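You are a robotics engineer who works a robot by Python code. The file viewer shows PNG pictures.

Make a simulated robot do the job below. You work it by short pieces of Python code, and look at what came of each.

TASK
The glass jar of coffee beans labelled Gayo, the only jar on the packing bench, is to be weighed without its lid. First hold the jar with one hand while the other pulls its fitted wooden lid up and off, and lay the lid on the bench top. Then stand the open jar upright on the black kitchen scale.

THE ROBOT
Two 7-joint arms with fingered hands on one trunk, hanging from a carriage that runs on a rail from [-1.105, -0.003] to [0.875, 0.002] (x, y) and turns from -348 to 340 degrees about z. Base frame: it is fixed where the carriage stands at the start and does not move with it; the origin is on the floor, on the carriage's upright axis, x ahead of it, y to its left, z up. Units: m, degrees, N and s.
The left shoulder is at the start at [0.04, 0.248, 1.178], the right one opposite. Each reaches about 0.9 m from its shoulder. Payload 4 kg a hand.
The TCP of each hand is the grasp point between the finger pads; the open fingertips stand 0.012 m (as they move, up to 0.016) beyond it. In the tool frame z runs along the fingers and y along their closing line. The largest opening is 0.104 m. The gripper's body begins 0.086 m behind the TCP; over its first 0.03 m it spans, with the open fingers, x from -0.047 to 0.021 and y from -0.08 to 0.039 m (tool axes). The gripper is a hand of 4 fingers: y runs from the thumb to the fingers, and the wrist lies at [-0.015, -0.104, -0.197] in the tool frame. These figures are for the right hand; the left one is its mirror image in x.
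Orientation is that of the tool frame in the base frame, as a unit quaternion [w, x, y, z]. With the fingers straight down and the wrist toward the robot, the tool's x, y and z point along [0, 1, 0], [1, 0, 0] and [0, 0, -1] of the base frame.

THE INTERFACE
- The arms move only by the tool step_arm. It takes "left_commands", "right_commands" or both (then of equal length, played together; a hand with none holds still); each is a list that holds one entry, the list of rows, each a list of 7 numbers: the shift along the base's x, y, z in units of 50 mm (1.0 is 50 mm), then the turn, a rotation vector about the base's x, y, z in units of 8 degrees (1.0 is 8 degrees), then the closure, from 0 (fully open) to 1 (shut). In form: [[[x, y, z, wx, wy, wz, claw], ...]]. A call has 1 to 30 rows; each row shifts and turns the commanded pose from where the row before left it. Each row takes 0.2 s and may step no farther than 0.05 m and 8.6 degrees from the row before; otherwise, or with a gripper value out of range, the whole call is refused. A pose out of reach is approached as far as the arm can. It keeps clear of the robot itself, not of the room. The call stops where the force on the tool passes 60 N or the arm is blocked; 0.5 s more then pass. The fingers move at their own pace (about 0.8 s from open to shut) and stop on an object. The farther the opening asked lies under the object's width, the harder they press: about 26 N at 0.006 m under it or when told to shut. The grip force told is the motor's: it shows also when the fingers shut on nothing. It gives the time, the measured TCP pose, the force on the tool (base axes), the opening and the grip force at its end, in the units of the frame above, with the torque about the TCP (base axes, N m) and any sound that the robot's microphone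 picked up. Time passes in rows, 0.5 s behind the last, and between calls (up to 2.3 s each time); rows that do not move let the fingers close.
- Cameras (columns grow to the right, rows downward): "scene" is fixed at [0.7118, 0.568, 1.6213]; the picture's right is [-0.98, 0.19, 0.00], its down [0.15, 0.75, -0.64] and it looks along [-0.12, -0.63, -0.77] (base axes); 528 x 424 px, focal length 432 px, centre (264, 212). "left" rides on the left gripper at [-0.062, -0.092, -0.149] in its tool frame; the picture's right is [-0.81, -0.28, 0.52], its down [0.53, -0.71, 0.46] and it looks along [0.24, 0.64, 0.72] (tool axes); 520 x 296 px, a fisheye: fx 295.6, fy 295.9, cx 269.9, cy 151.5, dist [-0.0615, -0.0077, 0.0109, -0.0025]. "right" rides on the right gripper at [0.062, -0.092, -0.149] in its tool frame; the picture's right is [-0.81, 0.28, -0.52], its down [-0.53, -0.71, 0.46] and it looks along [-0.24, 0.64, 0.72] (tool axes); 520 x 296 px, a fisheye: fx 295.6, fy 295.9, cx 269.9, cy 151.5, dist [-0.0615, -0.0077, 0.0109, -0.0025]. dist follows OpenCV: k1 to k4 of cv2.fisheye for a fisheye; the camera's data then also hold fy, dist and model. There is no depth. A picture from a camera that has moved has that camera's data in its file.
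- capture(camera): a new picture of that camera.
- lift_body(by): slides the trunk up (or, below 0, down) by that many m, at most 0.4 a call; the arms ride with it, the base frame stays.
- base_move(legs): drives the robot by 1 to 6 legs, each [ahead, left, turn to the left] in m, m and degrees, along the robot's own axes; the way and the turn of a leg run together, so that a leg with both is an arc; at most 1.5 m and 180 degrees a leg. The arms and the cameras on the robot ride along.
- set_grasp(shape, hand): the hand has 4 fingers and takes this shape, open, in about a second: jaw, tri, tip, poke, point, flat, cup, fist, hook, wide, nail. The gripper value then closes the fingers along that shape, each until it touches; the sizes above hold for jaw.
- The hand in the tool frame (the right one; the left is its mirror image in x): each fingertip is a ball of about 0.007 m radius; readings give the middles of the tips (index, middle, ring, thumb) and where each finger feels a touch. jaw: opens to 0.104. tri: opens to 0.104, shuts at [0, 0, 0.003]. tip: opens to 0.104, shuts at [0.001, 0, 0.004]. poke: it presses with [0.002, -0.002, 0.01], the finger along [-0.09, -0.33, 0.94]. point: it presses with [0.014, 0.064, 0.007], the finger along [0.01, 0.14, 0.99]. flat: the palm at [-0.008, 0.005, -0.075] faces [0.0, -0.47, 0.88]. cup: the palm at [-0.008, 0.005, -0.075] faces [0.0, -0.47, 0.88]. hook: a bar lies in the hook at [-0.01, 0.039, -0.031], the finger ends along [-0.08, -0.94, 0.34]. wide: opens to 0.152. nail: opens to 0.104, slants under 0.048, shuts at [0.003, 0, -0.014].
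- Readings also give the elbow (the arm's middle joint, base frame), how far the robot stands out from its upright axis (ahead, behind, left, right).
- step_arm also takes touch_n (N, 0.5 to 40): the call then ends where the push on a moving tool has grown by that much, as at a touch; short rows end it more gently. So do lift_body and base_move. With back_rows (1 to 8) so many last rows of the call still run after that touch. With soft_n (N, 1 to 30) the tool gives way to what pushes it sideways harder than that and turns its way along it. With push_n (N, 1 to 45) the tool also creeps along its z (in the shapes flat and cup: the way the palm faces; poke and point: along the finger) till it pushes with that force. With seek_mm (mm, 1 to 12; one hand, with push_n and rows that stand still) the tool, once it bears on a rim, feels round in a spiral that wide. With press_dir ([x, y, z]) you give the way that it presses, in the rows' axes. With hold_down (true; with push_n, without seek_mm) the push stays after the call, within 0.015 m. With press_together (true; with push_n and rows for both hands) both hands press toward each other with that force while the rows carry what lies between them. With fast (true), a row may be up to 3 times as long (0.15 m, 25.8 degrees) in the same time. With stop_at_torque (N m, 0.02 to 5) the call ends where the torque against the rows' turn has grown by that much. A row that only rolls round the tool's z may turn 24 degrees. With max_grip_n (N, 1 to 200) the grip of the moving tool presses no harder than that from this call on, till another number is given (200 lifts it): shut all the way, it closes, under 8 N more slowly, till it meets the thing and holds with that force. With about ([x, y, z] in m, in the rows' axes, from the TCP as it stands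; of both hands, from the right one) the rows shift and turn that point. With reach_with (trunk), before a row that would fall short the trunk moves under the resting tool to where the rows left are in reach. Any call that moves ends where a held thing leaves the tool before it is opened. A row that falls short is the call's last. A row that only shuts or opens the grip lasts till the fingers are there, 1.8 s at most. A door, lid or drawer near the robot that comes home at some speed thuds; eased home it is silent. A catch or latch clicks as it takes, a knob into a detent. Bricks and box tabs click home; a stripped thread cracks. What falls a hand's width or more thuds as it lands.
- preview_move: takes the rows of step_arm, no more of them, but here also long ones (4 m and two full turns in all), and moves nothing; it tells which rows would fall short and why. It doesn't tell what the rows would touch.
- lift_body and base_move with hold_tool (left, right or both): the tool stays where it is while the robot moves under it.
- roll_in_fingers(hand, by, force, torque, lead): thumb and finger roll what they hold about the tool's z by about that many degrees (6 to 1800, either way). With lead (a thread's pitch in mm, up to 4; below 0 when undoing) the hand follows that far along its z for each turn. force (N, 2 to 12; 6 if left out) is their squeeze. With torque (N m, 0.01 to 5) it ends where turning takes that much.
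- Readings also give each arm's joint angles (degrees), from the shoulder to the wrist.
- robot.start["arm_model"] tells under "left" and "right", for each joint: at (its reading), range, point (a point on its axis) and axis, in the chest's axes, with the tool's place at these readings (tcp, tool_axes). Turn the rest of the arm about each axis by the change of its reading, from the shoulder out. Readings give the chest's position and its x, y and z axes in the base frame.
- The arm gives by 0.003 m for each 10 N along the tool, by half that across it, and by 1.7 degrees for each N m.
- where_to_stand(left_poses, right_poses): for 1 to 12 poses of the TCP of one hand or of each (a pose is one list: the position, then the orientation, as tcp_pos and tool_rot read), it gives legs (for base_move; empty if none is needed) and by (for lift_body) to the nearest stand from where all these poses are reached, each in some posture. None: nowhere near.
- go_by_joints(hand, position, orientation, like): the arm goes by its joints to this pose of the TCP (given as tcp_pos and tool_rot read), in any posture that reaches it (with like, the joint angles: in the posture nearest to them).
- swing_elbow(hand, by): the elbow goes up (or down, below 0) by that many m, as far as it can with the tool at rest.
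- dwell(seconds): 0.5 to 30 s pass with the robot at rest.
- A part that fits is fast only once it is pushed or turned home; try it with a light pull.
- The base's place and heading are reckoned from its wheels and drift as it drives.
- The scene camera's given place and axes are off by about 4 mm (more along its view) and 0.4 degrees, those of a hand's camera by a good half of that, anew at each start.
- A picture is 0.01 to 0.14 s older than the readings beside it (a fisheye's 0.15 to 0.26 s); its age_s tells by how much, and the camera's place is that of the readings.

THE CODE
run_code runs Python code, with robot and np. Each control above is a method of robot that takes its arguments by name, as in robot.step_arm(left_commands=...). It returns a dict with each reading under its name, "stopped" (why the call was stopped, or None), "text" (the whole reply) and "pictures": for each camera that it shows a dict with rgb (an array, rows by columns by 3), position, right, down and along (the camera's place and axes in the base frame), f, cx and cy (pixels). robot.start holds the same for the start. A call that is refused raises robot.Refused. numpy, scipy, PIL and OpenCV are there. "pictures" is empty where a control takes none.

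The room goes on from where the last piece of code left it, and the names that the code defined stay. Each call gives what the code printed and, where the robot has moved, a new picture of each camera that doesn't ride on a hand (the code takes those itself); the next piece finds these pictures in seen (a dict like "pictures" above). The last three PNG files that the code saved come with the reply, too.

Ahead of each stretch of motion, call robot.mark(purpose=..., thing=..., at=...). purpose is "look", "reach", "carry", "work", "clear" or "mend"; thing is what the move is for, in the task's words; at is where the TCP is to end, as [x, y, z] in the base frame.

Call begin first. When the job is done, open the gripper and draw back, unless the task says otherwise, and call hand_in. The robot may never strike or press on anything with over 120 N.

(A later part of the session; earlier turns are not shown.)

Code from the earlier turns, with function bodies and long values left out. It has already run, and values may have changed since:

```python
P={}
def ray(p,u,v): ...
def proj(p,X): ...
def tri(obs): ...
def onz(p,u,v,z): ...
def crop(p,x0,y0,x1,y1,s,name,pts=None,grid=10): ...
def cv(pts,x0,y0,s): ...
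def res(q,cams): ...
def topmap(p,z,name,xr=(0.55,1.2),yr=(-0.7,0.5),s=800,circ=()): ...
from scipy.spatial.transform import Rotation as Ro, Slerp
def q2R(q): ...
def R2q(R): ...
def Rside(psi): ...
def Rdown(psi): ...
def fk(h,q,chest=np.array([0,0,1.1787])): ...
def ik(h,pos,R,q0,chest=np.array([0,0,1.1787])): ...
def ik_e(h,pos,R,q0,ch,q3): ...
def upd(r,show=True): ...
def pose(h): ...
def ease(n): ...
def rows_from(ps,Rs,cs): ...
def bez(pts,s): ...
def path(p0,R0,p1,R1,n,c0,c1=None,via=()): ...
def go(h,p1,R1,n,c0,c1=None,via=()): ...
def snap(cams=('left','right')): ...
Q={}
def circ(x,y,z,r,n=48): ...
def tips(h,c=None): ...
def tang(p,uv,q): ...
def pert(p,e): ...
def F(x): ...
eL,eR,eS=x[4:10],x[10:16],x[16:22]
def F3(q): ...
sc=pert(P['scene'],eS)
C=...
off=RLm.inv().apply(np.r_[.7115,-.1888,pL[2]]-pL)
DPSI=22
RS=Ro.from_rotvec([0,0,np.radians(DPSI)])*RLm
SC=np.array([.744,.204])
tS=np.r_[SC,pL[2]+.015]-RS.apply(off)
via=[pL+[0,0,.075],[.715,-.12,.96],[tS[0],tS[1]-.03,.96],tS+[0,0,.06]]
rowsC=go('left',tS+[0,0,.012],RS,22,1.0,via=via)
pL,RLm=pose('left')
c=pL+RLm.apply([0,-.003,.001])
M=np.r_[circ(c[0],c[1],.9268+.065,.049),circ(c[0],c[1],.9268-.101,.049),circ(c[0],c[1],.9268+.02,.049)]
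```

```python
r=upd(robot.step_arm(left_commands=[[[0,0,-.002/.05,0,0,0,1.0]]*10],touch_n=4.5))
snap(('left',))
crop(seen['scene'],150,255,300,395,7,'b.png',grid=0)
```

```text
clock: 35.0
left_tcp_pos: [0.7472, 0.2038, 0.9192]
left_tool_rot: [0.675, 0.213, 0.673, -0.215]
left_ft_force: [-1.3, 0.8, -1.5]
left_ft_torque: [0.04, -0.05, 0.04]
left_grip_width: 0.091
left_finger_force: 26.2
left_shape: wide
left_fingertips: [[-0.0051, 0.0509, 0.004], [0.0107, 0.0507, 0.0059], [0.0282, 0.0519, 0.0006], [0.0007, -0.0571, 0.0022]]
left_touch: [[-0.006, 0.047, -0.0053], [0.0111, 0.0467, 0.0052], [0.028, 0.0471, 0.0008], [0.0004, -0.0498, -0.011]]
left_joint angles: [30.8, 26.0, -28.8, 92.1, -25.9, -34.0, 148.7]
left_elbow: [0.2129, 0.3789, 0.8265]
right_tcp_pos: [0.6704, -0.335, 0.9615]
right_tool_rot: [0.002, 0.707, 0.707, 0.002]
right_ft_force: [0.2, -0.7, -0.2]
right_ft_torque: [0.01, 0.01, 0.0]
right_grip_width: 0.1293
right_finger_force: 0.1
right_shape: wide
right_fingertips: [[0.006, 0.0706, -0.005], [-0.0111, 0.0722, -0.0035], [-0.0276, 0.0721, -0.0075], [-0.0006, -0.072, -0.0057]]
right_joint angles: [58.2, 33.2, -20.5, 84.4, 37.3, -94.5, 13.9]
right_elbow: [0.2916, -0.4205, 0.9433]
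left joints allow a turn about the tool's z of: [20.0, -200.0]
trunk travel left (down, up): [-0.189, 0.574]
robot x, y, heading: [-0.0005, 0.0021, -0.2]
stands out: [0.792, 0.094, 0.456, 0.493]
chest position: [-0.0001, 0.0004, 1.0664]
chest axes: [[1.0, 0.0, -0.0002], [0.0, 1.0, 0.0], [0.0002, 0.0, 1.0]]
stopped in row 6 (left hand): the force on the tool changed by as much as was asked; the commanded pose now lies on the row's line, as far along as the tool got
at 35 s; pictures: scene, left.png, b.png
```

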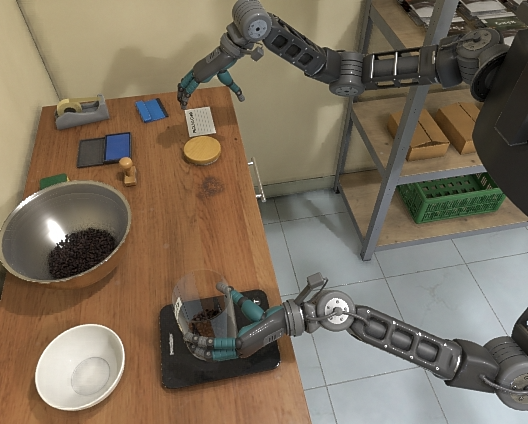

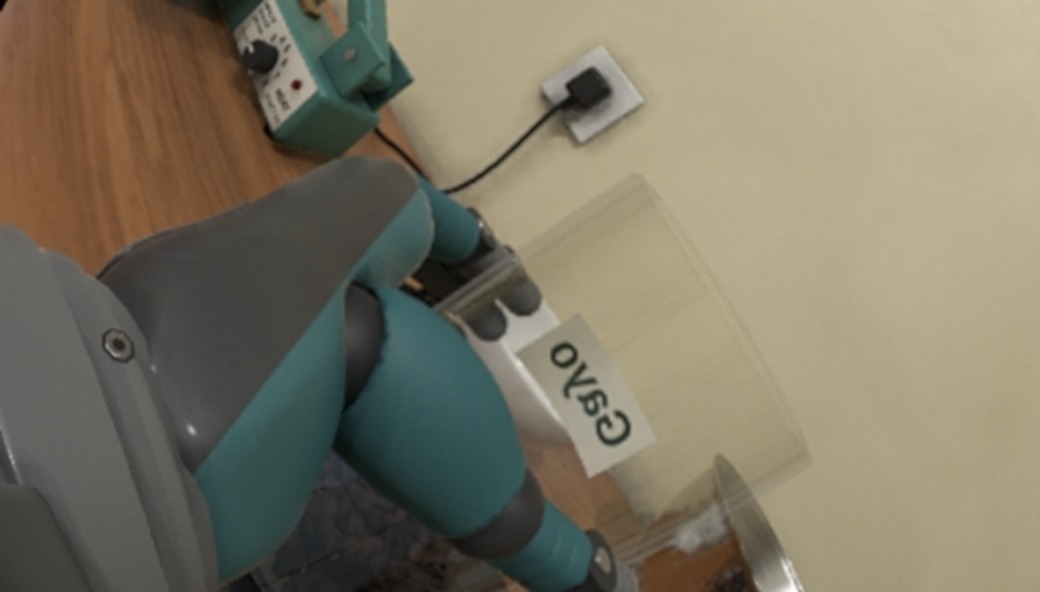

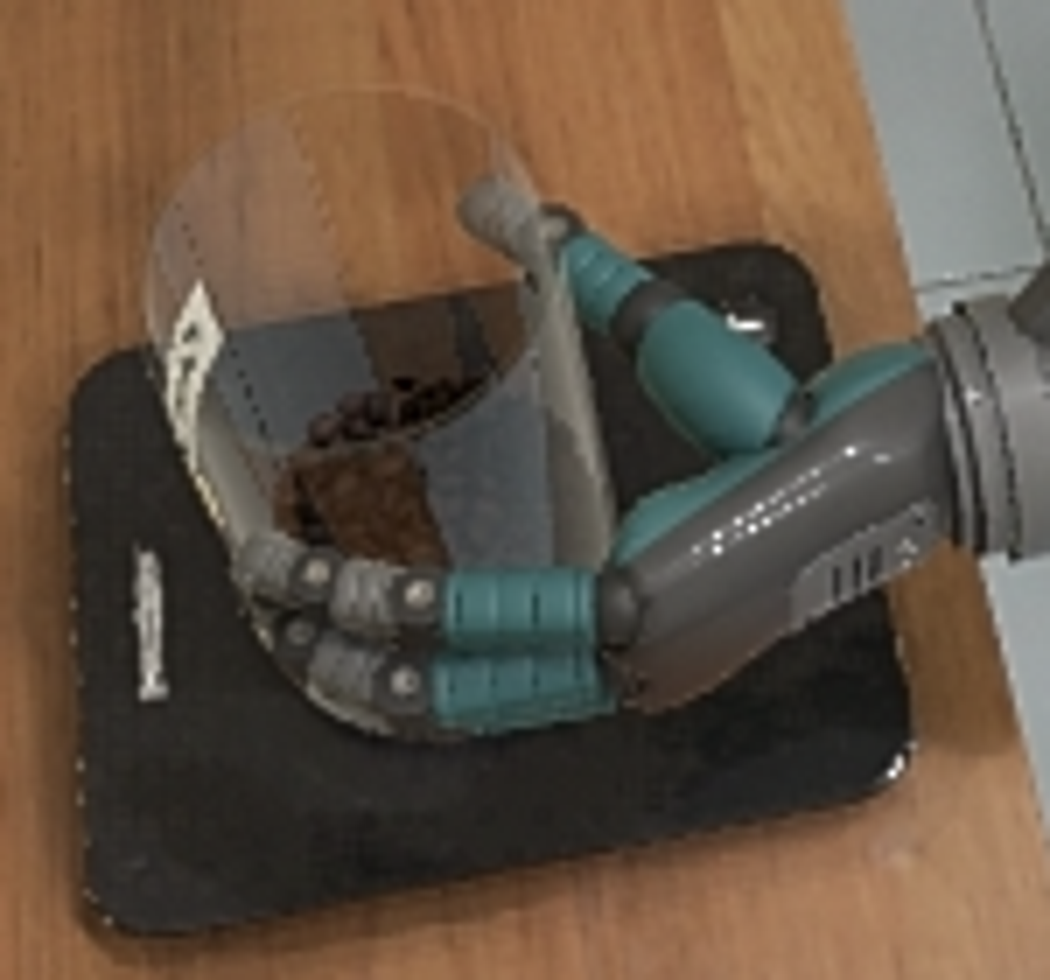

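```python
p0,R0=pose('left'); zt=R0.as_matrix()[:,2].copy(); zt[2]=0
p1=p0+[0,0,-.0015]; tg=p1-.135*zt+[0,0,.05]
rows=[[0,0,-.001/.05,0,0,0,1.0],[0,0,-.0005/.05,0,0,0,.42]]+[[0,0,0,0,0,0,c] for c in (.38,.33,.24,.14,.1)]
rows+=path(p1,R0,tg,R0,9,.1,.1,via=[p1-.08*zt+[0,0,.005]])
pv=robot.preview_move(left_commands=[rows]); print(pv['text'])
assert 'every row is in reach' in pv['text']
robot.mark(purpose='clear',thing='the open jar on the scale',at=[float(v) for v in tg])
r=upd(robot.step_arm(left_commands=[rows]))
snap()
p=robot.capture(camera='scene')['pictures']['scene']
M=np.r_[circ(.751,.204,.816,.049),circ(.751,.204,.982,.049)]
crop(pert(p,eS),150,255,300,395,7,'b.png',grid=0,pts=M)
```

```text
every row is in reach
left fingertips at the last pose, as now bent (base frame): [[0.671, 0.322, 0.974], [0.672, 0.321, 0.958], [0.669, 0.324, 0.941], [0.607, 0.234, 0.969]]
clock: 39.2
left_tcp_pos: [0.6373, 0.2818, 0.9692]
left_tool_rot: [0.675, 0.212, 0.673, -0.215]
left_ft_force: [0.1, 0.2, 0.3]
left_ft_torque: [0.03, 0.01, 0.01]
left_grip_width: 0.1375
left_finger_force: 0.1
left_shape: wide
left_fingertips: [[-0.0057, 0.0756, -0.0084], [0.0109, 0.0747, -0.007], [0.027, 0.0763, -0.0097], [0.0001, -0.0759, -0.0078]]
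left_joint angles: [13.1, 44.7, -15.4, 118.8, -11.3, -40.0, 145.6]
left_elbow: [0.1218, 0.4704, 0.8425]
right_tcp_pos: [0.6706, -0.3351, 0.9617]
right_tool_rot: [0.002, 0.707, 0.707, 0.002]
right_ft_force: [-0.1, -0.3, 0.7]
right_ft_torque: [0.0, 0.01, 0.01]
right_grip_width: 0.1293
right_finger_force: 0.1
right_shape: wide
right_fingertips: [[0.006, 0.0706, -0.005], [-0.0111, 0.0722, -0.0035], [-0.0276, 0.0721, -0.0075], [-0.0006, -0.072, -0.0057]]
right_joint angles: [58.2, 33.2, -20.5, 84.5, 37.3, -94.5, 13.9]
right_elbow: [0.2916, -0.4205, 0.9433]
left joints allow a turn about the tool's z of: [40.0, -130.0]
trunk travel left (down, up): [-0.189, 0.574]
robot x, y, heading: [-0.0005, 0.0021, -0.2]
stands out: [0.757, 0.094, 0.553, 0.493]
chest position: [0.0001, 0.0003, 1.0667]
chest axes: [[1.0, 0.0, -0.0001], [0.0, 1.0, -0.0001], [0.0001, 0.0001, 1.0]]
at 39 s; pictures: scene, left.png, right.png, b.png
```

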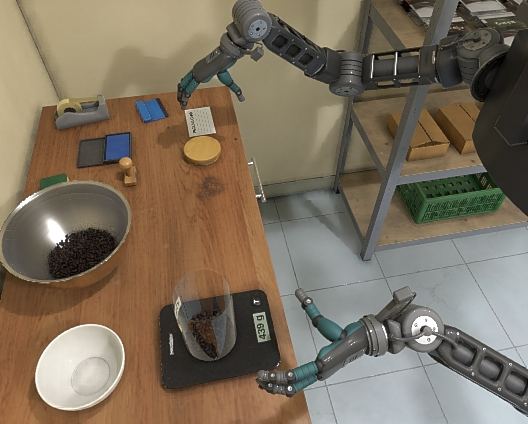

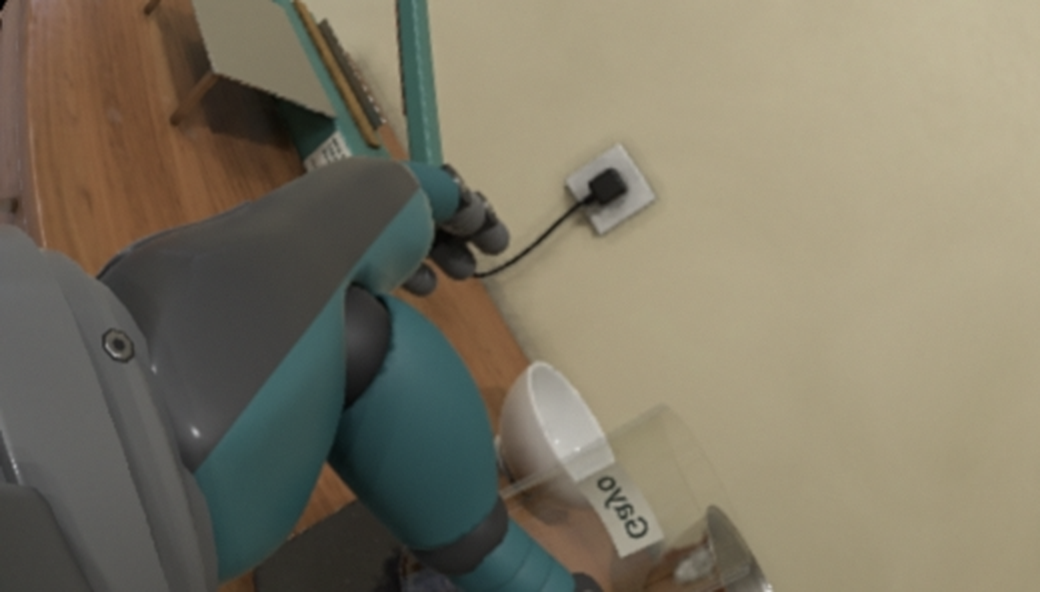

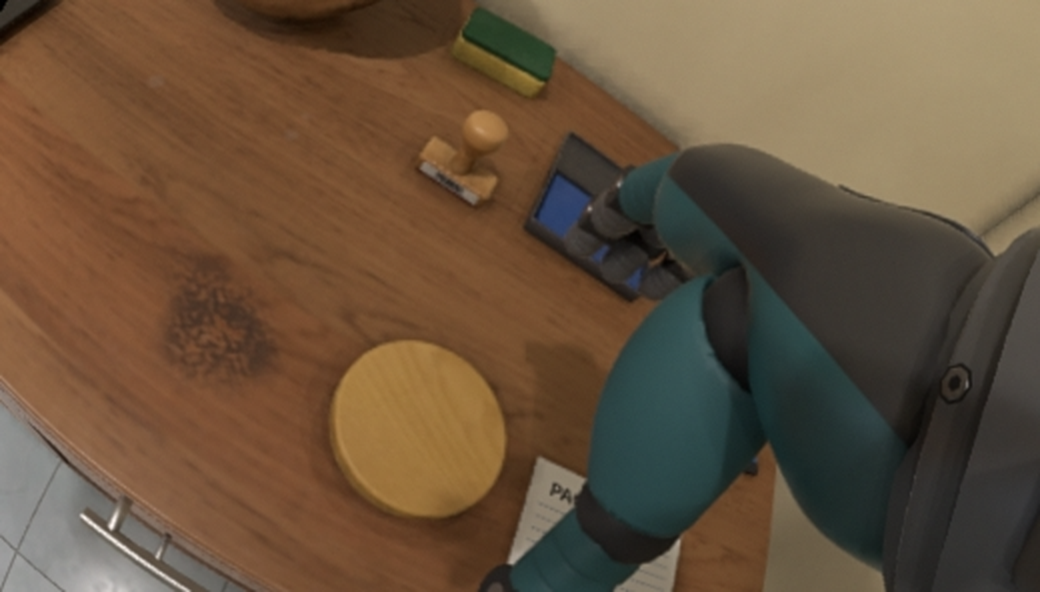

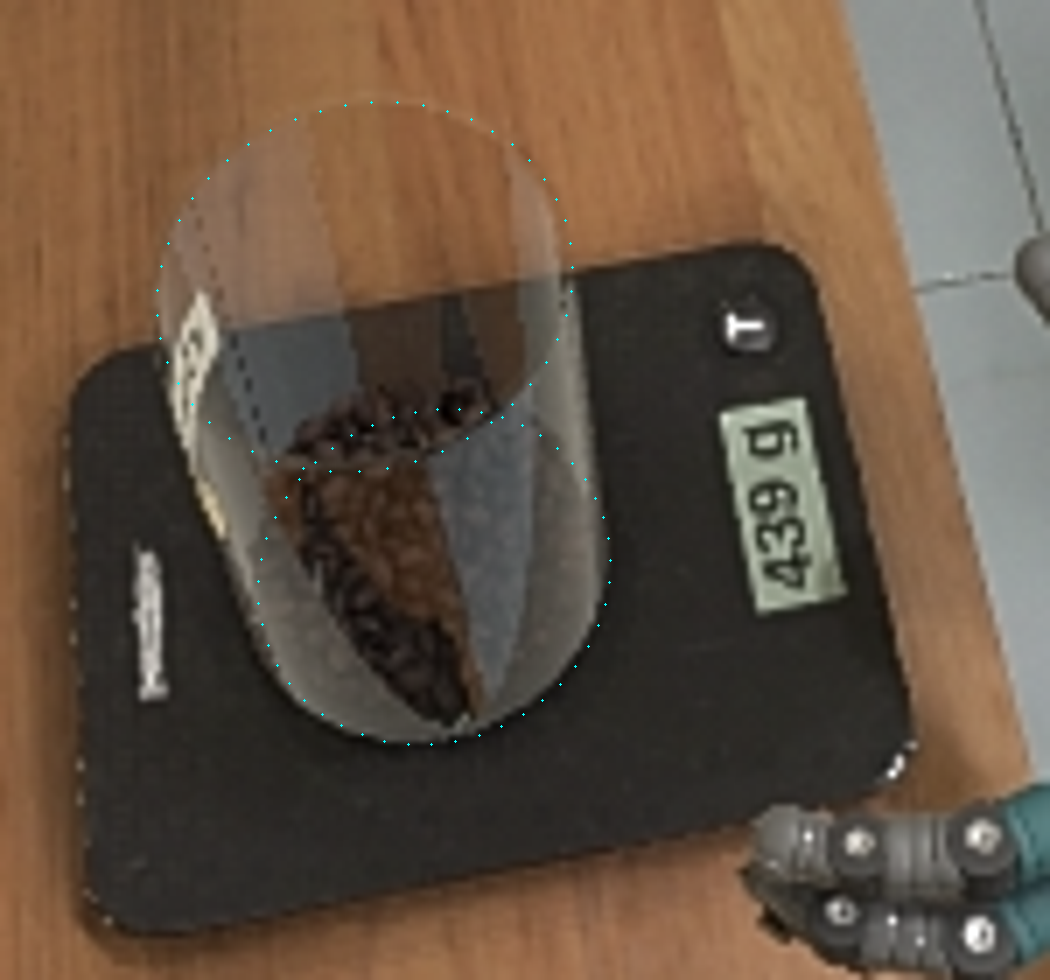

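Request:
hand_in()

```text
Handed in.
```

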